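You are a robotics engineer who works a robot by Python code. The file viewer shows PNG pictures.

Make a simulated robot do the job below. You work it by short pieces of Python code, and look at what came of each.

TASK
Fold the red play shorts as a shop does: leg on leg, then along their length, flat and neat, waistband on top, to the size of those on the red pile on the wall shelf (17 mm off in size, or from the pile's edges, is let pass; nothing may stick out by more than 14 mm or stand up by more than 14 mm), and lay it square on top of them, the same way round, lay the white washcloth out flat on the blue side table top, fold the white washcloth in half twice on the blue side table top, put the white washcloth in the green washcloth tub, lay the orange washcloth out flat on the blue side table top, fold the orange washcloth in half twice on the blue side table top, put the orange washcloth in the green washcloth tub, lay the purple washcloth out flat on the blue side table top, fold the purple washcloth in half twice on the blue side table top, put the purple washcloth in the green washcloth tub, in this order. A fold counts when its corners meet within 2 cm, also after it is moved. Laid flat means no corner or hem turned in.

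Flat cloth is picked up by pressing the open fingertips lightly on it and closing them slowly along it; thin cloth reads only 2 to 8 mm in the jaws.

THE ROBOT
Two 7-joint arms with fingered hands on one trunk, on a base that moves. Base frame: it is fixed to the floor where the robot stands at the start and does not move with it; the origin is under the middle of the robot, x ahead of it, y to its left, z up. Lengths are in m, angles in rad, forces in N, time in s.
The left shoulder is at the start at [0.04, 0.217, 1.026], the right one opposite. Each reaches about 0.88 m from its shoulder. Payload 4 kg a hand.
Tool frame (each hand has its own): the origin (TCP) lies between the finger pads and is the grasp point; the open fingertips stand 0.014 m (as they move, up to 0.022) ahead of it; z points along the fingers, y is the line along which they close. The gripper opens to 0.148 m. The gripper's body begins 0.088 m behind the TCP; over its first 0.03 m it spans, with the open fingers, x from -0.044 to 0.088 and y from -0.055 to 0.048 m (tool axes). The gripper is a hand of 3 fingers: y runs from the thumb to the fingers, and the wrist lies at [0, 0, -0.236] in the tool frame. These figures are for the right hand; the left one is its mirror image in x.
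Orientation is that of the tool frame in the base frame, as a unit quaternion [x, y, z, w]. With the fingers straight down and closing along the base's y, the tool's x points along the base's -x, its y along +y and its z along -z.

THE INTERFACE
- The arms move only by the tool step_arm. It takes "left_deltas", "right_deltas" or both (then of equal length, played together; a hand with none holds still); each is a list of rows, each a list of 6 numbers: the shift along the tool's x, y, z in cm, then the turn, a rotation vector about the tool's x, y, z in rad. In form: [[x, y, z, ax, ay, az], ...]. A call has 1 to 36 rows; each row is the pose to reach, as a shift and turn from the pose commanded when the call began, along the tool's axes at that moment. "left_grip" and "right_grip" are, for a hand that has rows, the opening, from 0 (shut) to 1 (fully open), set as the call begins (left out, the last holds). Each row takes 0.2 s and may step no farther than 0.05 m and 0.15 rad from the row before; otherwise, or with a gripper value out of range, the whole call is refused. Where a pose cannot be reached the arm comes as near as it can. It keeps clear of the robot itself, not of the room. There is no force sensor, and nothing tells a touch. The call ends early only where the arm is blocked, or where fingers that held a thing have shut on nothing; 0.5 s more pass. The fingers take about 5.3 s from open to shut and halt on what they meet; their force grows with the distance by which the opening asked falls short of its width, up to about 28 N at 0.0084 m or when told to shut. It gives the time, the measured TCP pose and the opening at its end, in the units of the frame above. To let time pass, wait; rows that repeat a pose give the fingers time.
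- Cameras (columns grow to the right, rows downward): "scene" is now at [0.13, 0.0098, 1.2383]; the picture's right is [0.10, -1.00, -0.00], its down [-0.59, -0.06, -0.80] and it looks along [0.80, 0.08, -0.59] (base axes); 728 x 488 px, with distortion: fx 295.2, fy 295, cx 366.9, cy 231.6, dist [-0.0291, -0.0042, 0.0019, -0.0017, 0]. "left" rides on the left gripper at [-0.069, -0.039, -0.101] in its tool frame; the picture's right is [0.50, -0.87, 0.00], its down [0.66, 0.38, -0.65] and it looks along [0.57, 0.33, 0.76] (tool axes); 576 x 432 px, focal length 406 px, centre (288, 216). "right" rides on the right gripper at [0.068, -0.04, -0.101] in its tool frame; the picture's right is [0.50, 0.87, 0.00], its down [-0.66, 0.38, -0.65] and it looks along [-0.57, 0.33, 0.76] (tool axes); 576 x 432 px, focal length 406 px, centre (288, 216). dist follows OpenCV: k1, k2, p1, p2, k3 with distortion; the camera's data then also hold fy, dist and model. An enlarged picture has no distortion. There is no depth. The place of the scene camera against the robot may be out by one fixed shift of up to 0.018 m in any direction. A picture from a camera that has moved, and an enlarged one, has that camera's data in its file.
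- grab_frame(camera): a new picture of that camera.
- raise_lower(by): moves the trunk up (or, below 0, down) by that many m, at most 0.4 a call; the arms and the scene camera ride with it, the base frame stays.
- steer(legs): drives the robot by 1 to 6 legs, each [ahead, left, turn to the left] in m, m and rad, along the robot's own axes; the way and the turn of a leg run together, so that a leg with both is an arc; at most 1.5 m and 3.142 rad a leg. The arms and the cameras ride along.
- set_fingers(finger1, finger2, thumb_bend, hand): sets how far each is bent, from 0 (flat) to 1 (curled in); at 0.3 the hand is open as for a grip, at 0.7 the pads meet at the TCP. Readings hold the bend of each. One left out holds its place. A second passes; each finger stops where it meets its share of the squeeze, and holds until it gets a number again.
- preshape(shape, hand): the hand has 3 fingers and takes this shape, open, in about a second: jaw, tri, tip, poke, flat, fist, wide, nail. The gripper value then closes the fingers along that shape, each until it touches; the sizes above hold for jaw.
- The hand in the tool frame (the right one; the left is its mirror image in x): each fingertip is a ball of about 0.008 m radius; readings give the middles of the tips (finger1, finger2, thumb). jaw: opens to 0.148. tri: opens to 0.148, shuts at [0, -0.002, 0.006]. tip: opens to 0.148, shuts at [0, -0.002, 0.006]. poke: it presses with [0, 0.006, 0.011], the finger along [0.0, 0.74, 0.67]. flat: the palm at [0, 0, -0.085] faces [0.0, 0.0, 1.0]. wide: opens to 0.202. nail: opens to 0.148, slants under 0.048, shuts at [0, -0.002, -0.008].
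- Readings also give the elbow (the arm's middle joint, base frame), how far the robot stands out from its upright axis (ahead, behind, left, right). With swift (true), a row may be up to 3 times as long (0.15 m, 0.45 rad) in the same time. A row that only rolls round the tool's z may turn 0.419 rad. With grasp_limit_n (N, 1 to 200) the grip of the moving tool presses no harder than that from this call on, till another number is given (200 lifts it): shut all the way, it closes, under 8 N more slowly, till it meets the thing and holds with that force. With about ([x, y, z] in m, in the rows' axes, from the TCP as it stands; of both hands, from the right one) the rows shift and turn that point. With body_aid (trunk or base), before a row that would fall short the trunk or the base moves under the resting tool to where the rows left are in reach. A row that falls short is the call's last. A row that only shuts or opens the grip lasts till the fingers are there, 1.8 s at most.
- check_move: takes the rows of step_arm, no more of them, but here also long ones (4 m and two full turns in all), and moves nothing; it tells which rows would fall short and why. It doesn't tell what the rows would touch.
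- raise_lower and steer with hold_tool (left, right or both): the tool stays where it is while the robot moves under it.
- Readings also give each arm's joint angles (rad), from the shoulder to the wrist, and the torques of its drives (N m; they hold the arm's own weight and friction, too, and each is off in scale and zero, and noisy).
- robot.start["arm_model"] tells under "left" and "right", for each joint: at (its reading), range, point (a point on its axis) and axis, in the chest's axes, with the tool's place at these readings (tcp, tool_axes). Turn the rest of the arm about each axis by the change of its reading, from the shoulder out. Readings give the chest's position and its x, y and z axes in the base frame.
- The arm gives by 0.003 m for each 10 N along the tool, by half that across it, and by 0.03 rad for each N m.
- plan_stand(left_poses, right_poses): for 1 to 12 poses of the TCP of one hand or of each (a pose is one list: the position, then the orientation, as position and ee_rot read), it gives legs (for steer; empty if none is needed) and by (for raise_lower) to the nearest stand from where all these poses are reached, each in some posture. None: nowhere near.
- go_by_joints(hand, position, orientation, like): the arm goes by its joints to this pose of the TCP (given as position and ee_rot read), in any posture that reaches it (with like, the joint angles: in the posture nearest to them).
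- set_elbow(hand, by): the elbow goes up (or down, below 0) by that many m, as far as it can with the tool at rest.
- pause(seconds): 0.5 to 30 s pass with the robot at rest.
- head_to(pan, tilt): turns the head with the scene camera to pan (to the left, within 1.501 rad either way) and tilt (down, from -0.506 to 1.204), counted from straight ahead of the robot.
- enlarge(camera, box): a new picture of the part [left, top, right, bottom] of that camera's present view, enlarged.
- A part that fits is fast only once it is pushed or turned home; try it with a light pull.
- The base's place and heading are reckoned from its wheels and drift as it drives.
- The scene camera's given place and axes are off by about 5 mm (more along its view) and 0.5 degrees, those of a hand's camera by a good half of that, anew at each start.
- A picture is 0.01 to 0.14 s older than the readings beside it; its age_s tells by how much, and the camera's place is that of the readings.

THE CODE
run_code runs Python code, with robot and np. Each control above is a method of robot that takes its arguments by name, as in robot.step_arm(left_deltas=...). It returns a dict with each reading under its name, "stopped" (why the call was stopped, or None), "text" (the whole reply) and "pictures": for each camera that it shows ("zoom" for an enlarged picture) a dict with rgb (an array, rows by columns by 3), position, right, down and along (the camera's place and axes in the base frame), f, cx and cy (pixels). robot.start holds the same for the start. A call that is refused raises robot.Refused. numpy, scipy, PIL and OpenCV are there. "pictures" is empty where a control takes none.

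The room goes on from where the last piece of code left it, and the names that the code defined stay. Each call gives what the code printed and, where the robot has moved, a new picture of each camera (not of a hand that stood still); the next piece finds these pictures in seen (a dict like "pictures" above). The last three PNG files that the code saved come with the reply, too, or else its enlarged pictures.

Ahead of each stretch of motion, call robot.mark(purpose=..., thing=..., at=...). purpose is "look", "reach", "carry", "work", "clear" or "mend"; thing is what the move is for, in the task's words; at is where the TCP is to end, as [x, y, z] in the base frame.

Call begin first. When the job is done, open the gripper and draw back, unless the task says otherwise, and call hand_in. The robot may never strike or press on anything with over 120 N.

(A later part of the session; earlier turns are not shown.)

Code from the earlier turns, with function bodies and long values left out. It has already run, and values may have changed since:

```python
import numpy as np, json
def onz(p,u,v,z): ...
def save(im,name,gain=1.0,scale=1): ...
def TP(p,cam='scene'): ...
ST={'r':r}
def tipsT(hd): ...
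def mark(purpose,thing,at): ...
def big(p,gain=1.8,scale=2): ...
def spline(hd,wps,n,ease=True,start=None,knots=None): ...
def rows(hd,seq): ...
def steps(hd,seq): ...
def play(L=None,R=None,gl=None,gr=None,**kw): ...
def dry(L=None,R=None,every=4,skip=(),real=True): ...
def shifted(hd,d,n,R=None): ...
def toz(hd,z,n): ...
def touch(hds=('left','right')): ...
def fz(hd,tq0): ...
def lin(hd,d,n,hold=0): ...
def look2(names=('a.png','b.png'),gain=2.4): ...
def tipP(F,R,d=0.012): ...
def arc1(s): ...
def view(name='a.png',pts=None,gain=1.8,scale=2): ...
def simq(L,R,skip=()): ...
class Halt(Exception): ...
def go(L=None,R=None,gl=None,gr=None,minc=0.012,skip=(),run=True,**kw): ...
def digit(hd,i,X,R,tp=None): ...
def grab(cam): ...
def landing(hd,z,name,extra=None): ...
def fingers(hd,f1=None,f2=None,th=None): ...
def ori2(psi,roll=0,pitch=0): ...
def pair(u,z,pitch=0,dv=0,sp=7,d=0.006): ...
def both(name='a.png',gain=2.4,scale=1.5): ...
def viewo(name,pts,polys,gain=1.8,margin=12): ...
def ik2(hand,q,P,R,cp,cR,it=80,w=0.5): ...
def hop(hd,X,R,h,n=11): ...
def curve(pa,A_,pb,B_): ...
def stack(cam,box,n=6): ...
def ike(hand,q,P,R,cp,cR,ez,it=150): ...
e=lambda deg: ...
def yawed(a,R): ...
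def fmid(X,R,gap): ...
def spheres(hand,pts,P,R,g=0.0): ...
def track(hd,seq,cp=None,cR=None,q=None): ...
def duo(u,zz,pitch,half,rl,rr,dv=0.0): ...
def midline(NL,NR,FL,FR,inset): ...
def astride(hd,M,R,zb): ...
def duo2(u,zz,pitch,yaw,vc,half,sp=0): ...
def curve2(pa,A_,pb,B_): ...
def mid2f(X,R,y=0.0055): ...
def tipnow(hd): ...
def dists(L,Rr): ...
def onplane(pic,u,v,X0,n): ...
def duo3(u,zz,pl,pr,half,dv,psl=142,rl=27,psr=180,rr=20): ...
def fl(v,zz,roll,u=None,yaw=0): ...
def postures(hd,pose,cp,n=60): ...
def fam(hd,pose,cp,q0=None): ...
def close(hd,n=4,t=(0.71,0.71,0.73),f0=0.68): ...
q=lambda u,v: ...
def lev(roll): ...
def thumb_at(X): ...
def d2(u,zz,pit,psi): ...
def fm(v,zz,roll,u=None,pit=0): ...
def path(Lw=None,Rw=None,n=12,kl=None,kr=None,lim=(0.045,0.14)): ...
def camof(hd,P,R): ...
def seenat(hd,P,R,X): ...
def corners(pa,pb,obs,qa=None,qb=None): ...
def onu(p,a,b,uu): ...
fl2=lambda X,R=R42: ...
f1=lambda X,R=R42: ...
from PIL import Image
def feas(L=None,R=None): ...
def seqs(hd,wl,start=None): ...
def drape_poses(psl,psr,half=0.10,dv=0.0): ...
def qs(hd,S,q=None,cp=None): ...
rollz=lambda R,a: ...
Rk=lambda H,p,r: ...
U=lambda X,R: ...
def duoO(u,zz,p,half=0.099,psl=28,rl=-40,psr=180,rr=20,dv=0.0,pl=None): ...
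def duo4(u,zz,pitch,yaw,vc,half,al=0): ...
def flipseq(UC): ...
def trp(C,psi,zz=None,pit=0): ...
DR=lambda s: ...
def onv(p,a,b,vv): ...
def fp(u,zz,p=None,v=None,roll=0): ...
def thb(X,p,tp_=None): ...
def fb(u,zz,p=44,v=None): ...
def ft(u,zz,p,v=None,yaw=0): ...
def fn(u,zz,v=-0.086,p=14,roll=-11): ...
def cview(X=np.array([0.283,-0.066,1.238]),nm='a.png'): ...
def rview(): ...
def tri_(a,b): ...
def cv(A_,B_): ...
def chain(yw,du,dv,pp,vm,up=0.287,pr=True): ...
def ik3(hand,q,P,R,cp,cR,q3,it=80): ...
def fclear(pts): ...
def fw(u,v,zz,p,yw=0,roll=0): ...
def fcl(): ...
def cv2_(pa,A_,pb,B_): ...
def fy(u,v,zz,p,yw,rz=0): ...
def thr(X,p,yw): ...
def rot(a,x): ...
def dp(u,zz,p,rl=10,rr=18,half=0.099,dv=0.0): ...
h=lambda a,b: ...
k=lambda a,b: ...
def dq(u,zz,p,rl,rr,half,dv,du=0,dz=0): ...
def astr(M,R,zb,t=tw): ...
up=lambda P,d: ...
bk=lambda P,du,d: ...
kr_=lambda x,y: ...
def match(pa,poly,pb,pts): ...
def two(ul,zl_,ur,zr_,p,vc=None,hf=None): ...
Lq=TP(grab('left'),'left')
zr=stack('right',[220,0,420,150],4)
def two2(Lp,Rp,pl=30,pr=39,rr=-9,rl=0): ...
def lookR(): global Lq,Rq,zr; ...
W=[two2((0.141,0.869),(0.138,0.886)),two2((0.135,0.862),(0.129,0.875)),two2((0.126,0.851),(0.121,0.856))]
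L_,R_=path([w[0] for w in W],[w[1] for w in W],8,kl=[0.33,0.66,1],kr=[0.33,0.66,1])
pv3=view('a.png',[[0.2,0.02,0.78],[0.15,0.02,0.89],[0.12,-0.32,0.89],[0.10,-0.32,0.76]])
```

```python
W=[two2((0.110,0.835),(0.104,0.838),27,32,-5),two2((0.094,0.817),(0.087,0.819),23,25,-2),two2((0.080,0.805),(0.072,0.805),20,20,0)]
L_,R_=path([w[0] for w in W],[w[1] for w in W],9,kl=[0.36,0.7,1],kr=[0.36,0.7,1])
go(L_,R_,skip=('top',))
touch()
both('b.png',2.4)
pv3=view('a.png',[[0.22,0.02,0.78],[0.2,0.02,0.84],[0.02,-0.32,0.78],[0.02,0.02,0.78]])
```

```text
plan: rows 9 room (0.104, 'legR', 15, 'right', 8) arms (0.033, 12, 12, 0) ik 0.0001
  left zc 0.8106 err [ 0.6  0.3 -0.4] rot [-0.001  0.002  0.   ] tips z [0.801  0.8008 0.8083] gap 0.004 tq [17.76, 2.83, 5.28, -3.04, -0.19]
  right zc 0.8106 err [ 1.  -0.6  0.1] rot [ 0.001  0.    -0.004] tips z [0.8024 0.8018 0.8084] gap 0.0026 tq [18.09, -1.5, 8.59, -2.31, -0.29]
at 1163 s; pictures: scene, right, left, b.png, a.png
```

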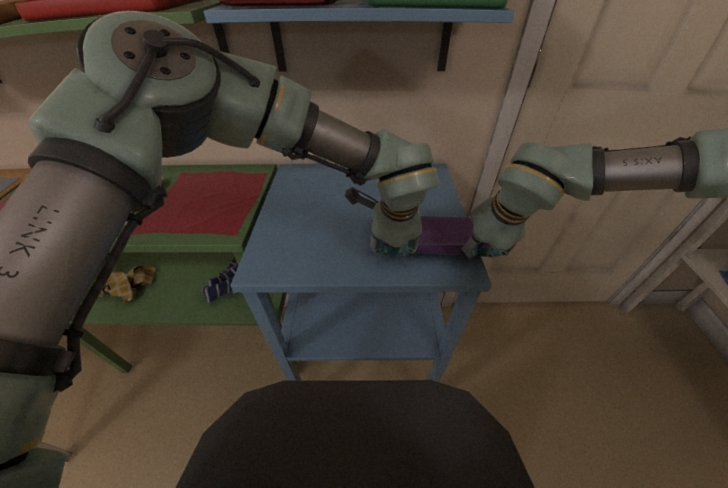

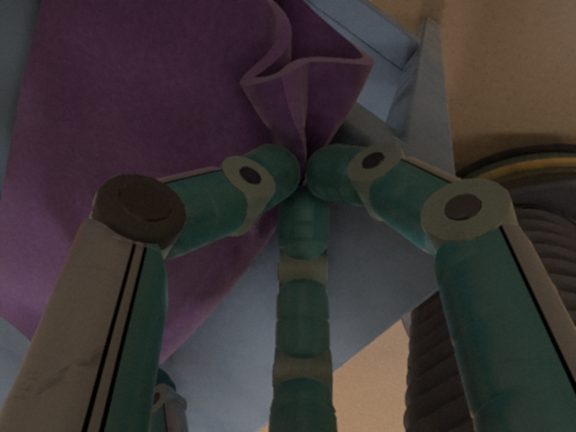

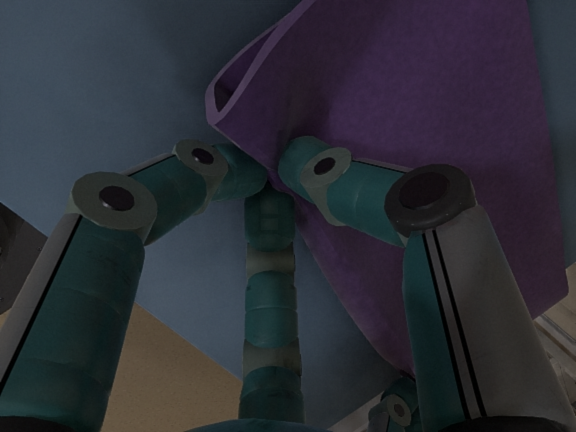

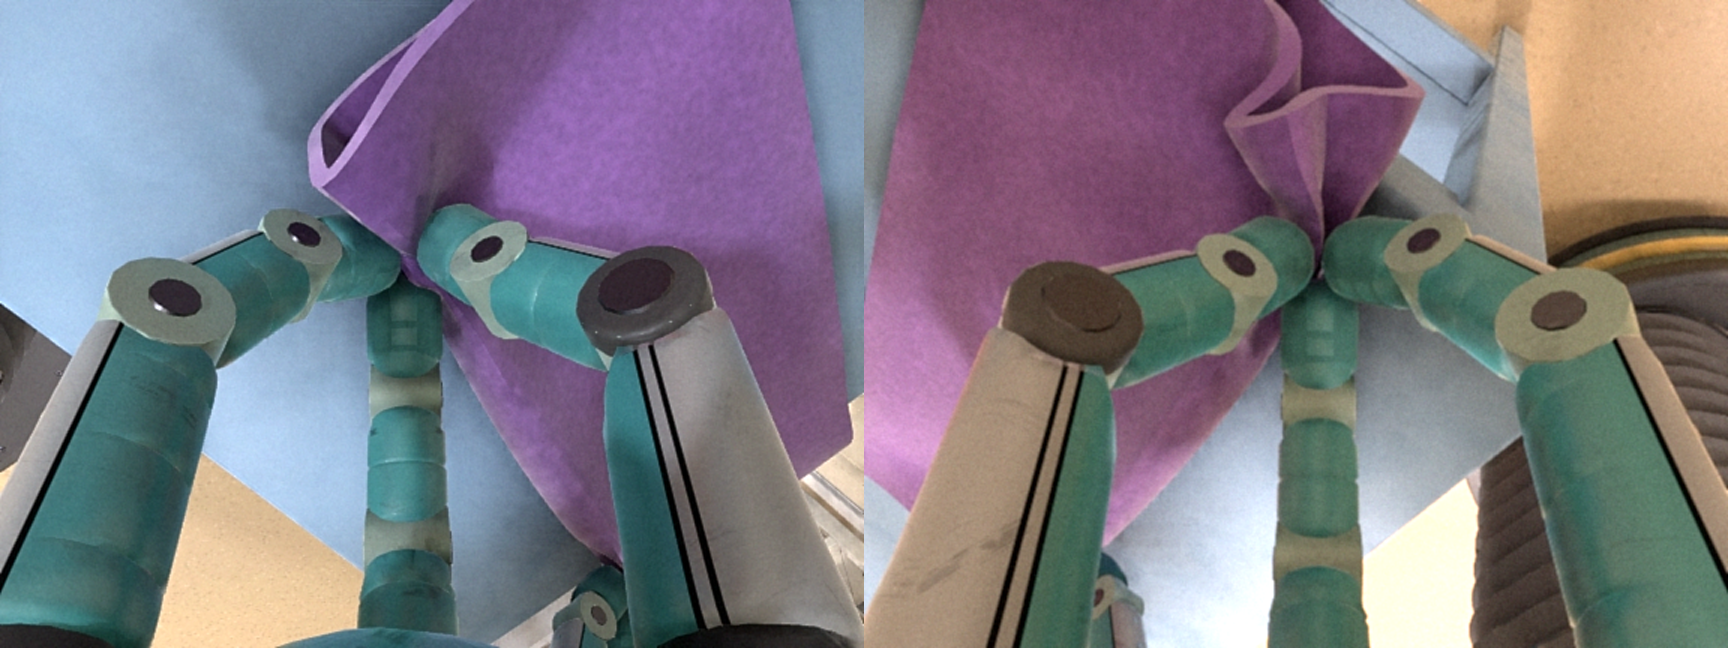

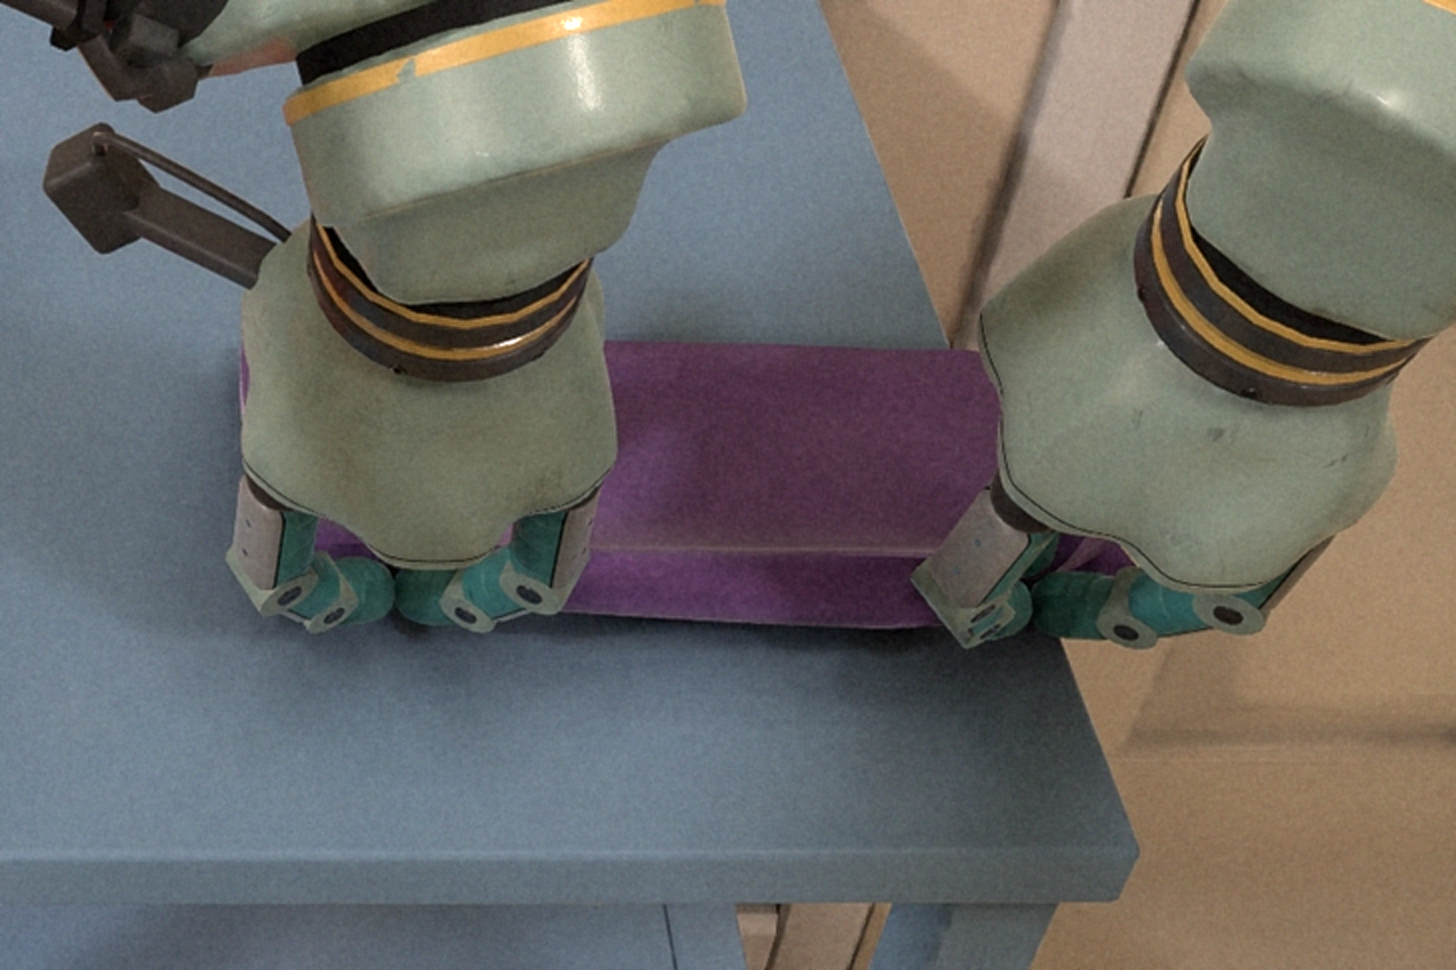

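```python
mark('clear','purple washcloth',[0.11,-0.28,0.86])
fingers('left',0.685,0.685,0.52); fingers('right',0.685,0.685,0.52)
pl,pr=tipnow('left'),tipnow('right')
Lw=[tipP(pl+[-0.012,0,0.006],ori2(180,0,20),0.006),tipP(pl+[-0.016,0.004,0.032],ori2(180,-3,18),0.006),tipP([0.09,0.05,0.875],ori2(162,-16,14),0.006)]
Rw=[tipP(pr+[-0.014,0,0.006],ori2(180,0,20),0.006),tipP(pr+[-0.020,-0.003,0.034],ori2(183,4,18),0.006),tipP([0.095,-0.285,0.862],ori2(208,26,12),0.006)]
L_,R_=path(Lw,Rw,11,kl=[0.22,0.47,1],kr=[0.22,0.47,1])
go(L_,R_,skip=('top',))
both('b.png',2.4)
pv3=view('a.png',[[0.22,0.02,0.78],[0.2,0.02,0.82],[0.02,-0.32,0.78],[0.02,0.02,0.78]])
Lq=TP(grab('left'),'left'); Rq=TP(grab('right'),'right')
```

```text
plan: rows 11 room (0.104, 'legR', 15, 'right', 0) arms (0.064, 12, 12, 0) ik 0.0001
at 1167 s; pictures: scene, right, left, b.png, a.png
```

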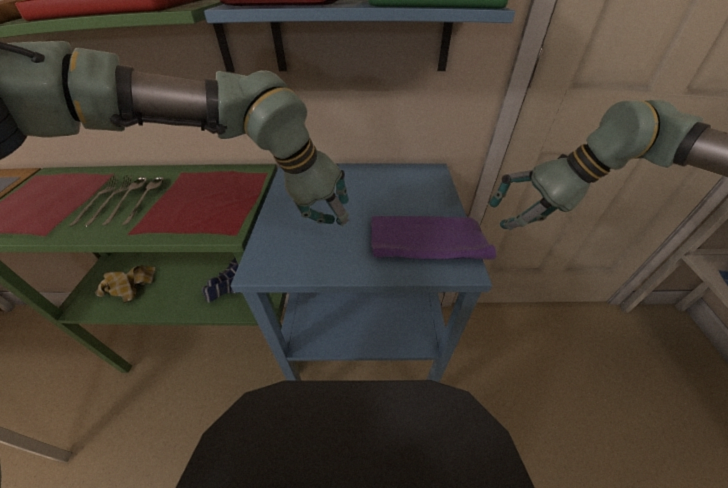

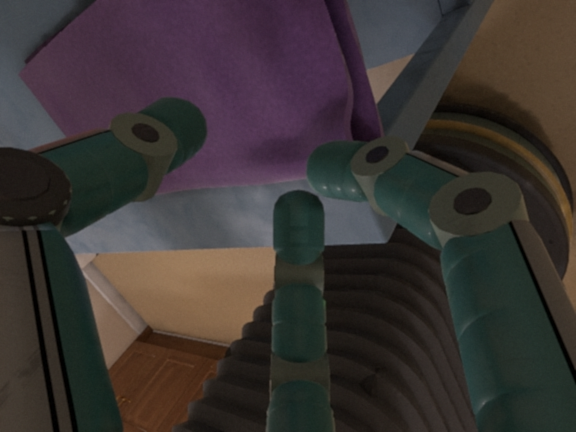

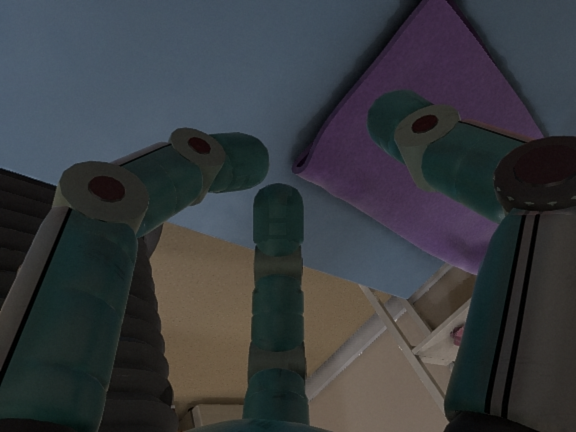

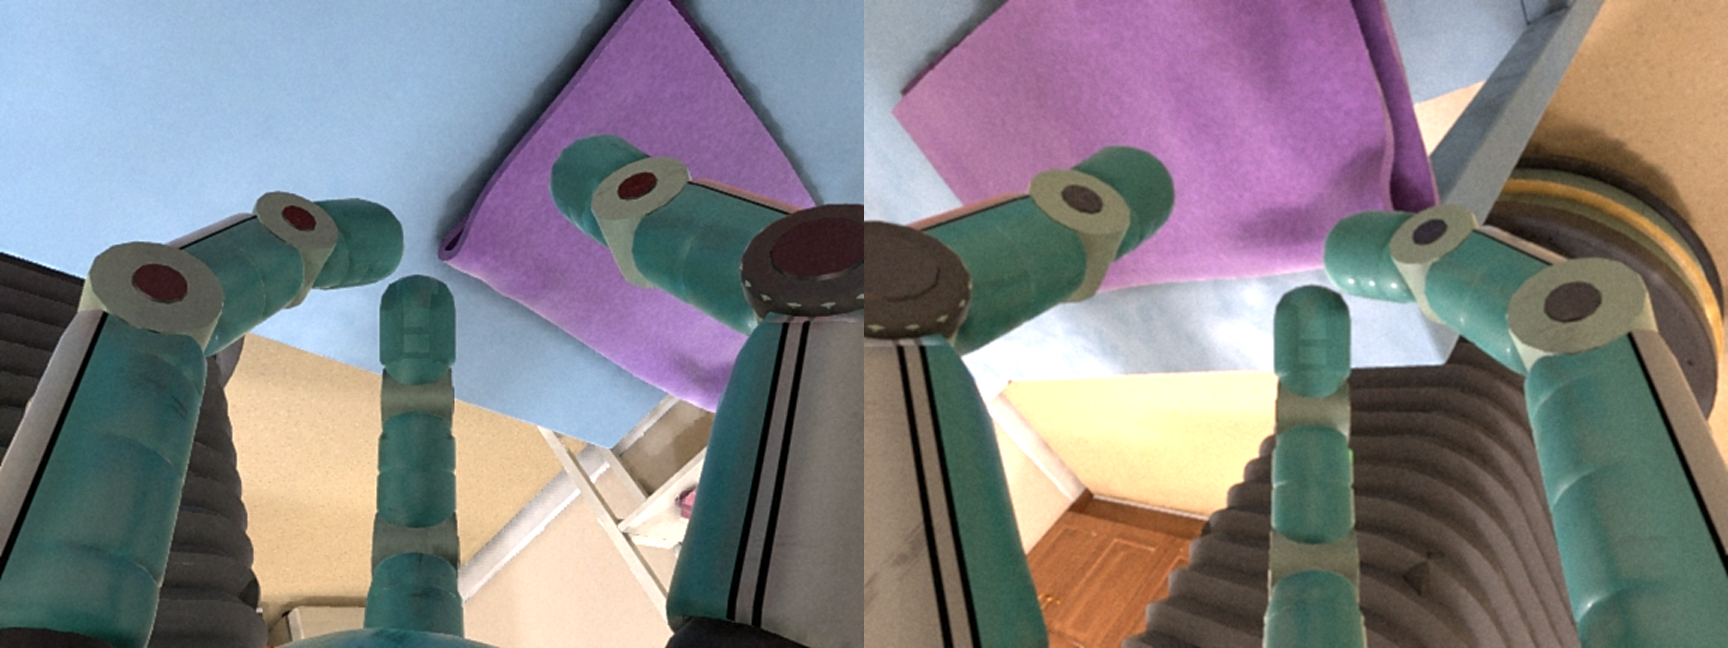

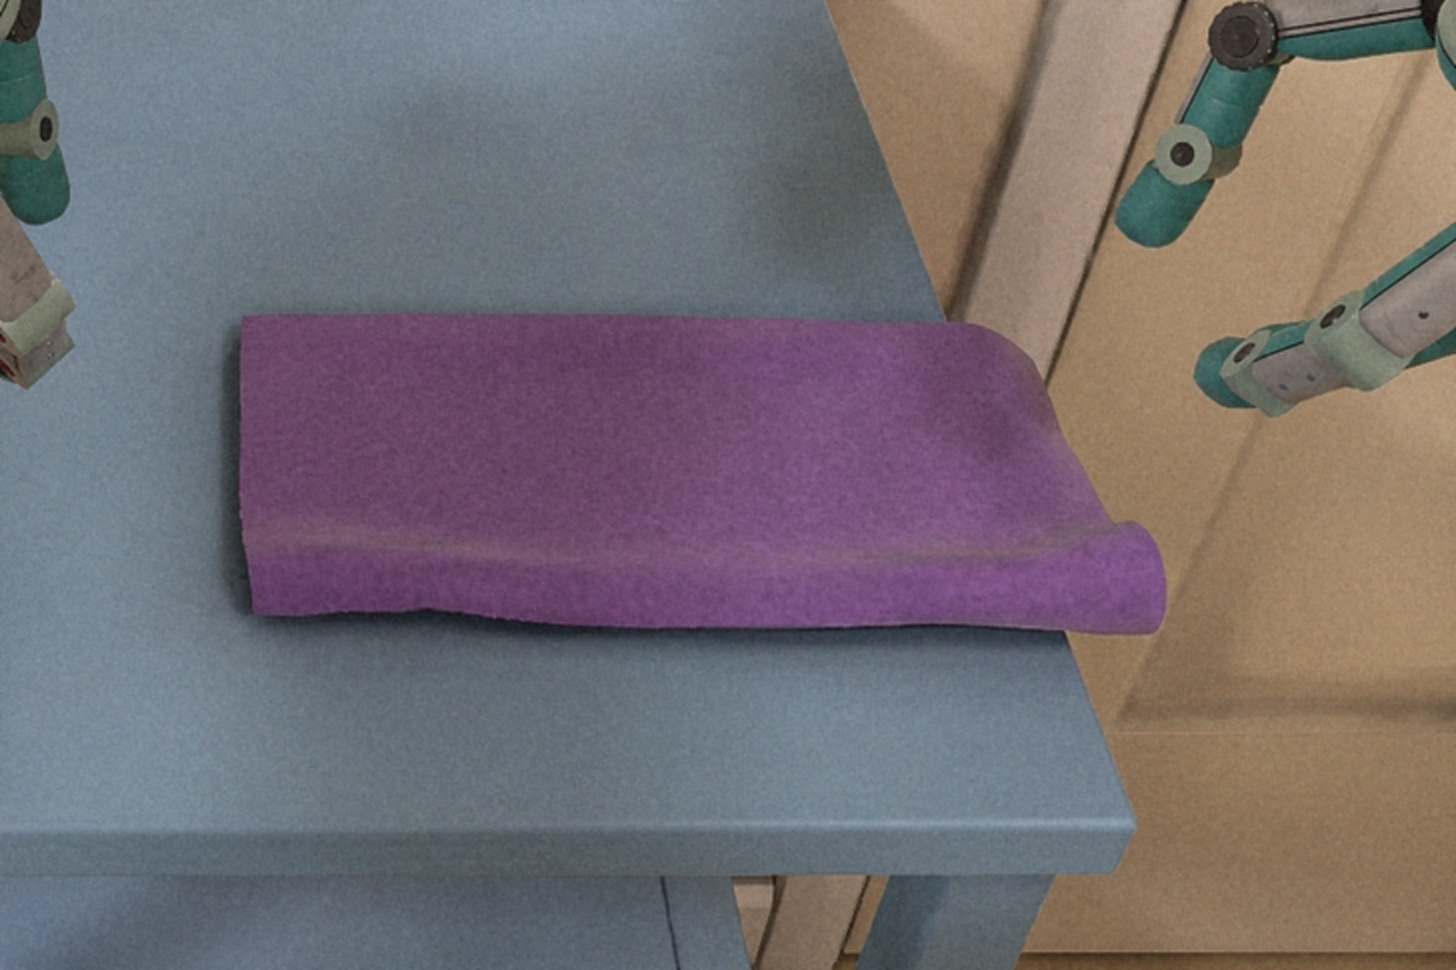

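```python
print('left top corner',onz(pv3,*h(243,316),0.790),onz(Rq,*kr_(893,110),0.790),'bottom',onz(Rq,*kr_(903,93),0.785),'left cam top',onz(Lq,*k(658,-14),0.79))
print('left hem top',[np.round(onz(pv3,*h(*p_),0.790),4) for p_ in ((240,420),(241,500))])
print('far hem',[np.round(onz(pv3,*h(*p_),0.790),4) for p_ in ((450,315),(700,318),(950,322))])
print('tube',[np.round(onz(pv3,*h(*p_),0.786),4) for p_ in ((252,614),(430,608),(640,626),(900,626),(1066,630),(1150,633))])
print('table corner',onz(pv3,*h(1135,822),0.78),onz(pv3,*h(945,320),0.78))
print('top right hem'); match(pv3,[h(*p_) for p_ in [(1135,521),(1105,515),(1085,470),(1060,420),(1040,375)]],Rq,[kr_(1352,2),kr_(1368,50),kr_(1383,100),kr_(1392,150),kr_(1392,195)])
for p_ in ((1388,2),(1412,100),(1437,200)): print('bottom',[np.round(onz(Rq,*kr_(*p_),z_),4).tolist() for z_ in (0.785,0.778,0.77)])
print(Rq['position'])
zr=stack('right',[290,0,450,160],4); save(zr['rgb'],'a.png',2.6,1.5)
```

```text
left top corner [ 0.1899 -0.0215  0.79  ] [ 0.1881 -0.0206  0.79  ] bottom [ 0.1918 -0.0307  0.785 ] left cam top [ 0.1916 -0.0212  0.79  ]
left hem top [array([ 0.1413, -0.0199,  0.79  ]), array([ 0.1071, -0.0198,  0.79  ])]
far hem [array([ 0.1903, -0.088 ,  0.79  ]), array([ 0.1887, -0.1681,  0.79  ]), array([ 0.1866, -0.2479,  0.79  ])]
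tube [array([ 0.066 , -0.0225,  0.786 ]), array([ 0.0682, -0.0727,  0.786 ]), array([ 0.0614, -0.131 ,  0.786 ]), array([ 0.0613, -0.2037,  0.786 ]), array([ 0.0597, -0.2497,  0.786 ]), array([ 0.0586, -0.2728,  0.786 ])]
table corner [-0.0012 -0.2519  0.78  ] [ 0.1991 -0.2517  0.78  ]
top right hem
   [ 0.1357 -0.2759  0.7813] 0.0
   [ 0.1223 -0.2756  0.7827] 0.0001
   [ 0.1075 -0.275   0.7842] 0.0001
   [ 0.0949 -0.2765  0.7935] 0.0001
   [ 0.0853 -0.274   0.8017] 0.0018
bottom [[0.1318, -0.2878, 0.785], [0.1312, -0.2844, 0.778], [0.1305, -0.2805, 0.77]]
bottom [[0.1049, -0.2841, 0.785], [0.1032, -0.2806, 0.778], [0.1012, -0.2765, 0.77]]
bottom [[0.0721, -0.2798, 0.785], [0.069, -0.2761, 0.778], [0.0655, -0.2719, 0.77]]
[ 0.1464 -0.3692  0.9541]
at 1167 s; pictures: a.png
```

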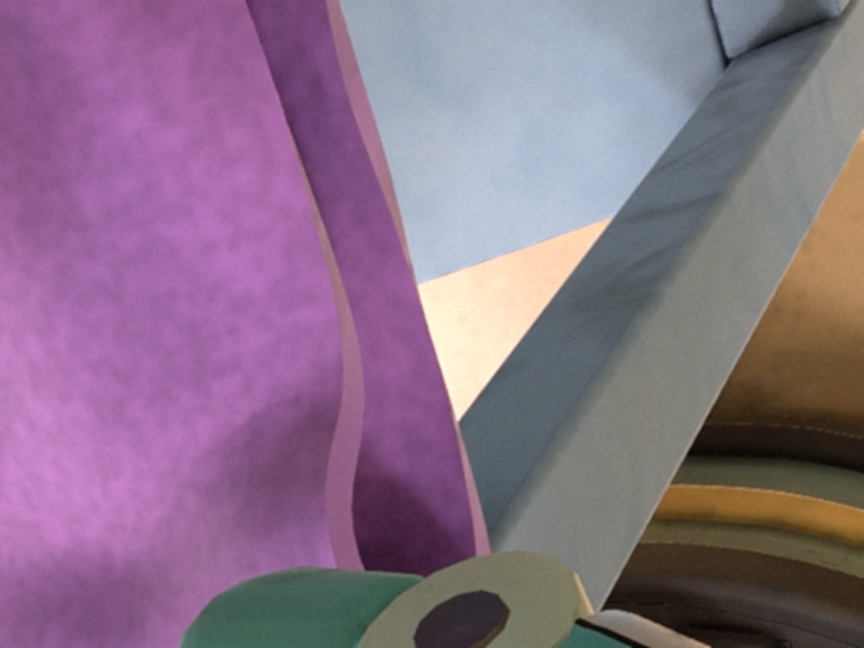

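```python
UC=0.125
mark('reach','purple washcloth',[UC,-0.26,0.79])
fingers('right',0.685,0.685,0.42)
R66=ori2(270,66,0)
W=[mid2f([UC-0.006,-0.322,0.815],ori2(250,48,4)),mid2f([UC,-0.318,0.768],ori2(270,63,0)),mid2f([UC,-0.296,0.7505],R66),mid2f([UC,-0.274,0.7495],R66),mid2f([UC,-0.2622,0.752],R66),mid2f([UC,-0.2618,0.766],R66),mid2f([UC,-0.2622,0.783],R66)]
_,R_=path(None,W,24,kr=[0.28,0.5,0.62,0.72,0.81,0.9,1])
go(None,R_,skip=('top',))
touch(['right']); print(tipsT('right'))
Rq=TP(grab('right'),'right'); Image.fromarray(big(Rq,2.2,2)).save('b.png')
pv3=view('a.png',[[0.22,-0.15,0.78],[0.22,-0.15,0.82],[0.02,-0.36,0.76],[0.02,-0.15,0.78]])
```

```text
plan: rows 24 room (0.096, 'legR', 15, 'right', 18) arms (0.293, 16, 4, 19) ik 0.3333
Traceback (most recent call last):
  File "code529", line 7, in <module>
    go(None,R_,skip=('top',))
    ~~^^^^^^^^^^^^^^^^^^^^^^^
  File "code35", line 24, in go
    if 'fall short' in t: raise Halt('\n'.join(l for l in t.split('\n') if 'short' in l))
                          ^^^^^^^^^^^^^^^^^^^^^^^^^^^^^^^^^^^^^^^^^^^^^^^^^^^^^^^^^^^^^^^
Halt: right hand would fall short: row 13, 14 (row 13: the arm is stretched; short by 0.008 m and 0.017 rad; another posture of the arm reaches the last pose; with body_aid the robot looks for a place from which the rows are in reach)
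at 1168 s; pictures: scene, right
```

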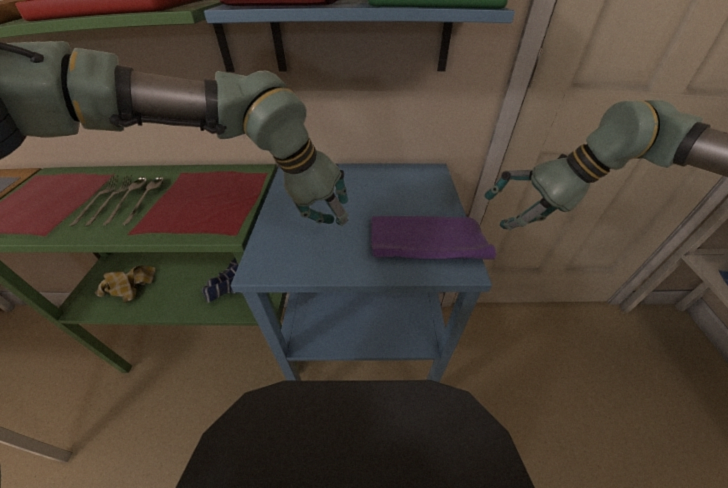

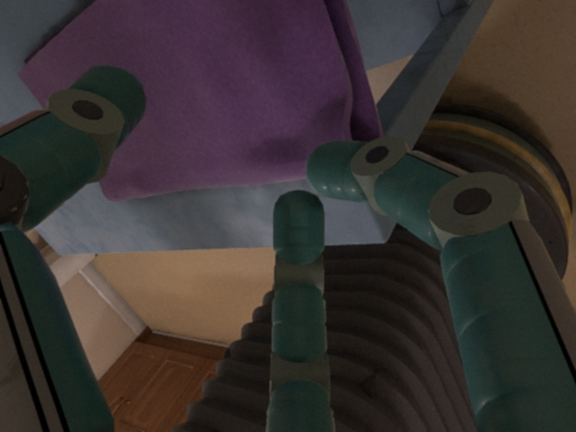

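```python
def Ry_(roll,yw): return yawed(yw,ori2(270,roll,0))
W=[mid2f([UC-0.012,-0.318,0.815],ori2(248,47,8)),mid2f([UC-0.008,-0.314,0.768],Ry_(62,-11)),mid2f([UC-0.004,-0.295,0.7505],Ry_(66,-10)),mid2f([UC-0.001,-0.274,0.7495],Ry_(66,-7)),mid2f([UC,-0.2626,0.752],Ry_(66,-4)),mid2f([UC,-0.262,0.766],Ry_(66,-2)),mid2f([UC,-0.2622,0.783],R66)]
_,R_=path(None,W,24,kr=[0.28,0.5,0.62,0.72,0.81,0.9,1])
print(np.round(qs('right',R_)[:,3],2))
Wf=[fl(-0.240,0.830,48,UC),fl(-0.197,0.868,25,UC),fl(-0.150,0.910,2,UC),fl(-0.112,0.947,-15,UC),fl(-0.083,0.977,-26,UC)]
Rf=spline('right',Wf,16,start=R_[-1]); print(feas(None,R_+Rf),np.round(qs('right',R_+Rf)[24:,3],2))
go(None,R_,skip=('top',))
touch(['right']); print(tipsT('right'))
Rq=TP(grab('right'),'right'); Image.fromarray(big(Rq,2.2,2)).save('b.png')
pv3=view('a.png',[[0.22,-0.15,0.78],[0.22,-0.15,0.82],[0.02,-0.36,0.76],[0.02,-0.15,0.78]])
```

```text
[1.55 1.51 1.45 1.37 1.29 1.2  1.1  1.07 1.05 1.03 0.99 0.94 0.9  0.87 0.86 0.85 0.83 0.81 0.77 0.76 0.75 0.74 0.72 0.72]
ok [0.77 0.89 1.02 1.11 1.18 1.24 1.28 1.3  1.29 1.27 1.23 1.17 1.09 0.97 0.86 0.81]
plan: rows 24 room (0.094, 'legR', 15, 'right', 18) arms (0.301, 17, 17, 23) ik 0.0002
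  right zc 0.7905 err [ 1.3 -0.6 -1.1] rot [ 0.003  0.004 -0.   ] tips z [0.7812 0.782  0.8415] gap 0.0517 tq [22.48, 2.6, 7.24, -0.7, 1.31]
[[ 0.1356 -0.2635  0.7812]
 [ 0.1159 -0.2626  0.782 ]
 [ 0.1265 -0.2363  0.8415]]
at 1174 s; pictures: scene, right, b.png, a.png
```

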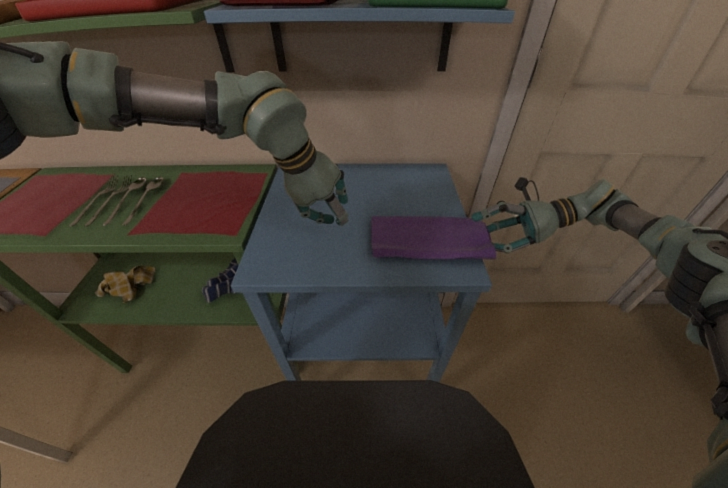

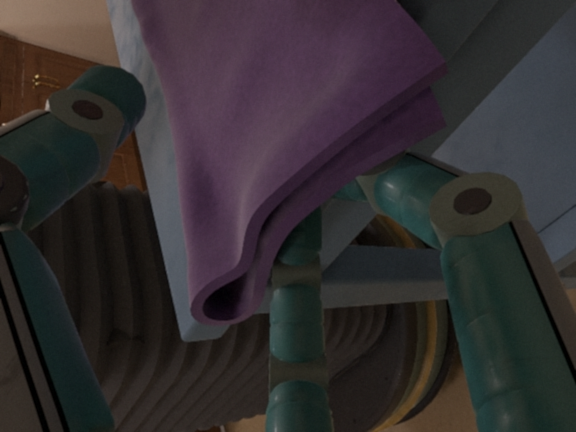

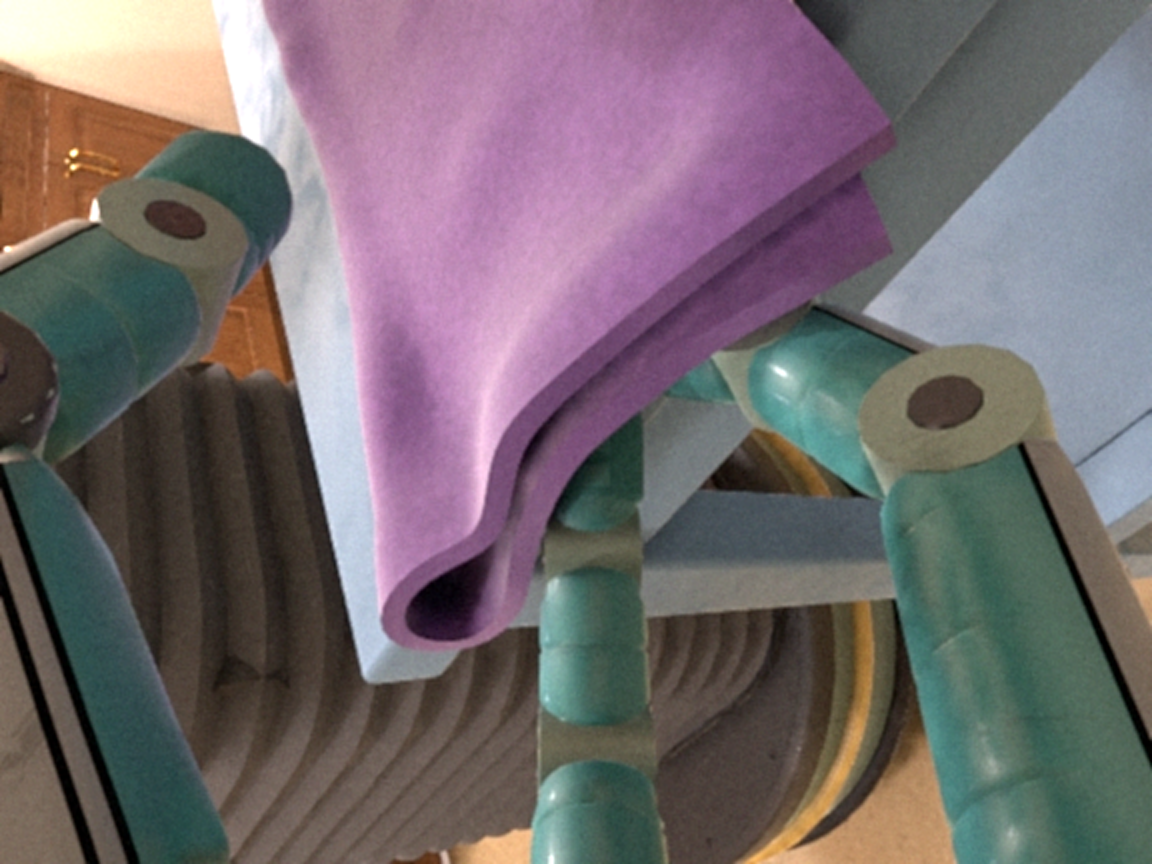

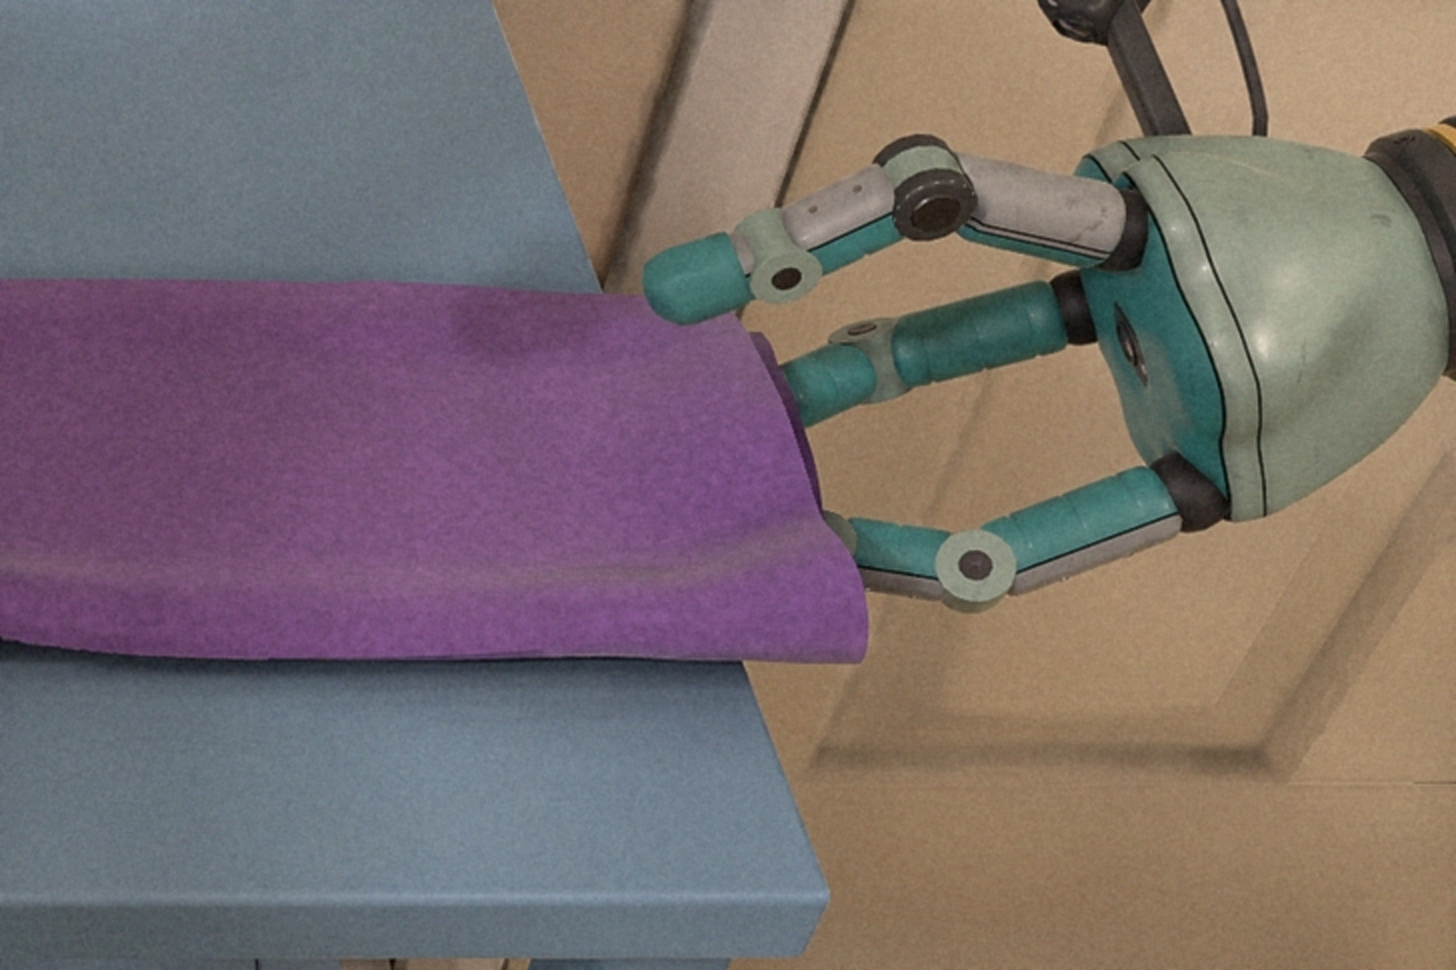

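```python
fingers('right',0.685,0.685,0.58)
fingers('right',0.70,0.70,0.73)
print(ST['r']['right_finger_gap'],ST['r']['right_bend'],tipnow('right'))
Rq=TP(grab('right'),'right'); Image.fromarray(big(Rq,2.2,2)).save('b.png')
pv3=view('a.png',[[0.22,-0.15,0.78],[0.22,-0.15,0.82],[0.02,-0.36,0.76],[0.02,-0.15,0.78]])
LV=tipP([0.12,0.105,0.865],ori2(160,-30,8),0.006)
print(seenat('left',*LV,np.array([0.19,-0.025,0.79])),seenat('left',*LV,np.array([0.066,-0.025,0.79])))
```

```text
0.0051 [0.69, 0.69, 0.69] [ 0.125 -0.26   0.788]
(array([0.171, 0.202, 0.94 ]), array([444.,  48.])) (array([0.171, 0.202, 0.94 ]), array([314., 198.]))
at 1176 s; pictures: scene, right, b.png, a.png
```

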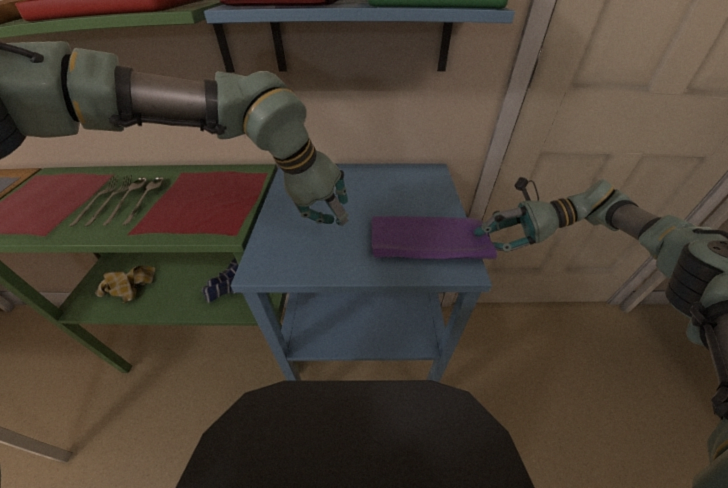

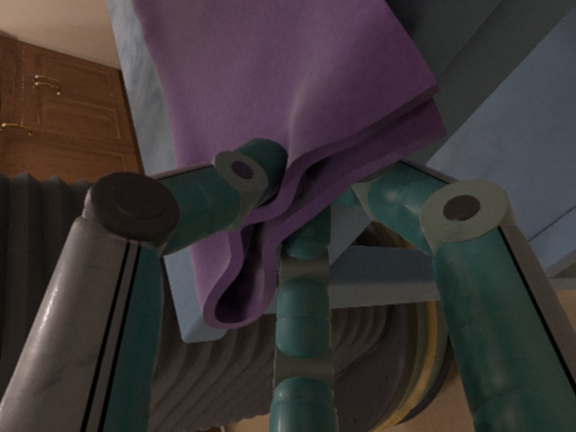

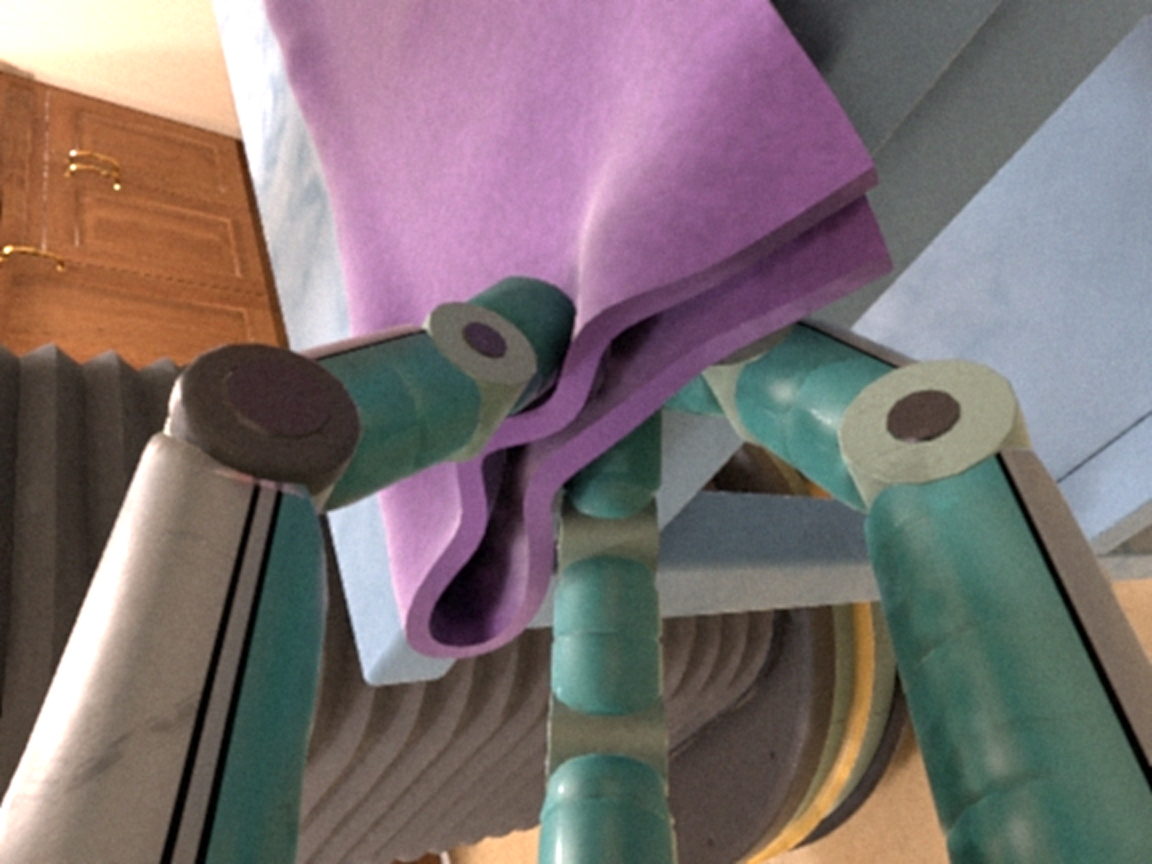

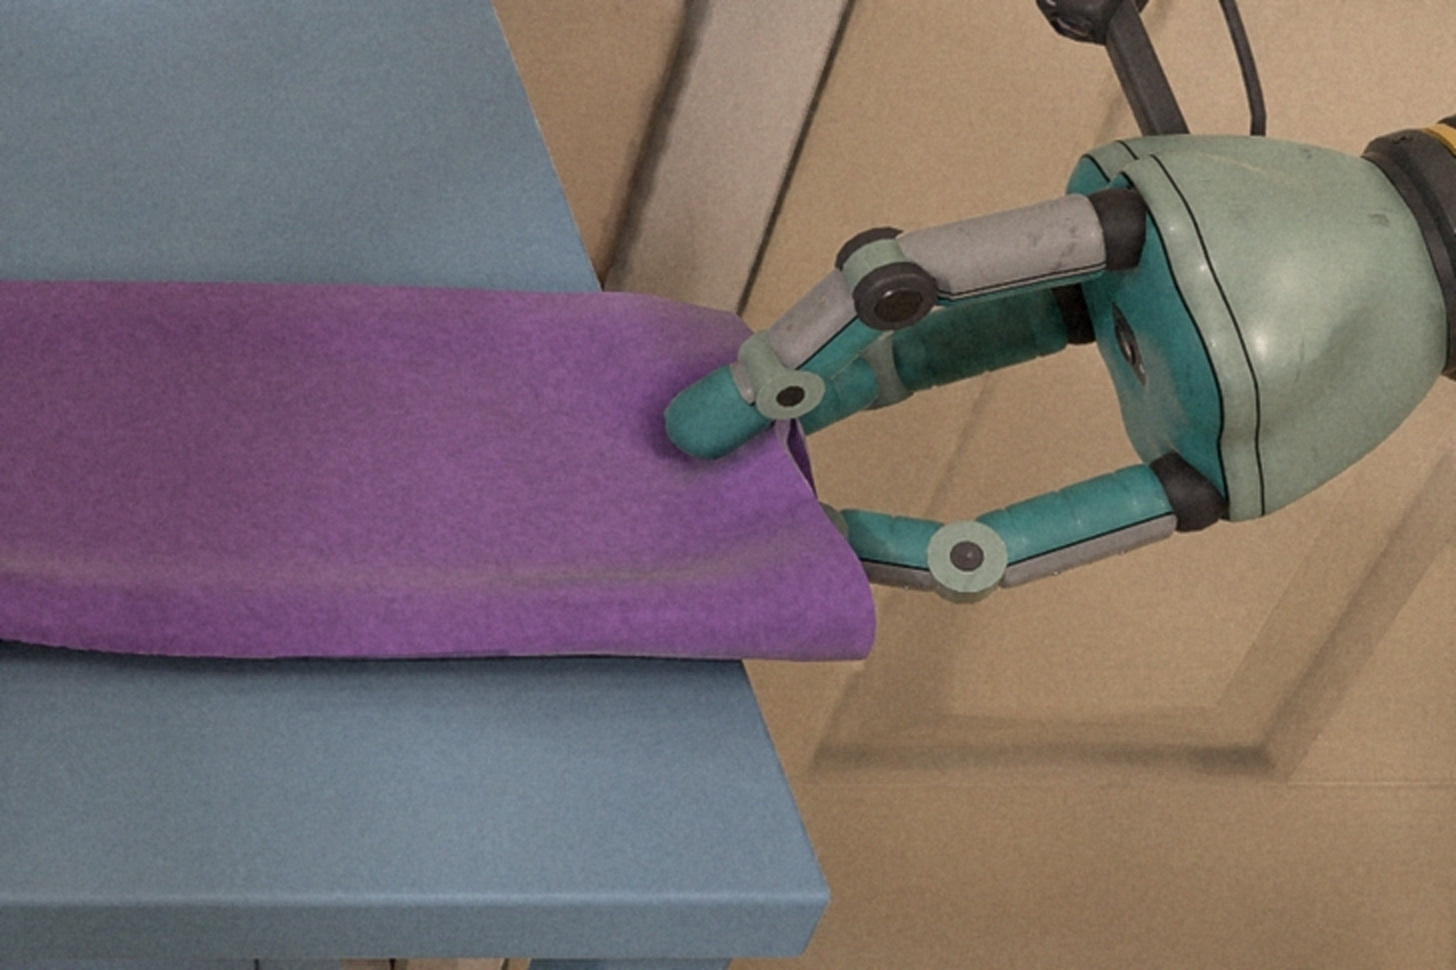

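```python
mark('work','purple washcloth',[UC,-0.054,0.806])
W=[fl(-0.240,0.830,48,UC),fl(-0.197,0.868,25,UC),fl(-0.150,0.910,2,UC),fl(-0.105,0.953,-17,UC)]
L_,R_=path([LV],W,15)
go(L_,R_,skip=('top',))
touch(['right'])
both('b.png',2.2)
pv3=view('a.png',[[0.22,0.03,0.78],[0.17,0.03,0.98],[0.02,-0.2,0.78],[0.02,0.03,0.78]])
Lq=TP(grab('left'),'left'); Rq=TP(grab('right'),'right')
```

```text
plan: rows 15 room (0.052, 'shelf', 12, 'right', 11) arms (0.155, 15, 15, 14) ik 0.0002
  right zc 0.9587 err [ 1.5  0.1 -0.8] rot [ 0.002  0.002 -0.   ] tips z [0.9538 0.9539 0.9488] gap 0.0046 tq [23.61, 2.03, 5.39, -5.24, -0.17]
at 1181 s; pictures: scene, right, left, b.png, a.png
```

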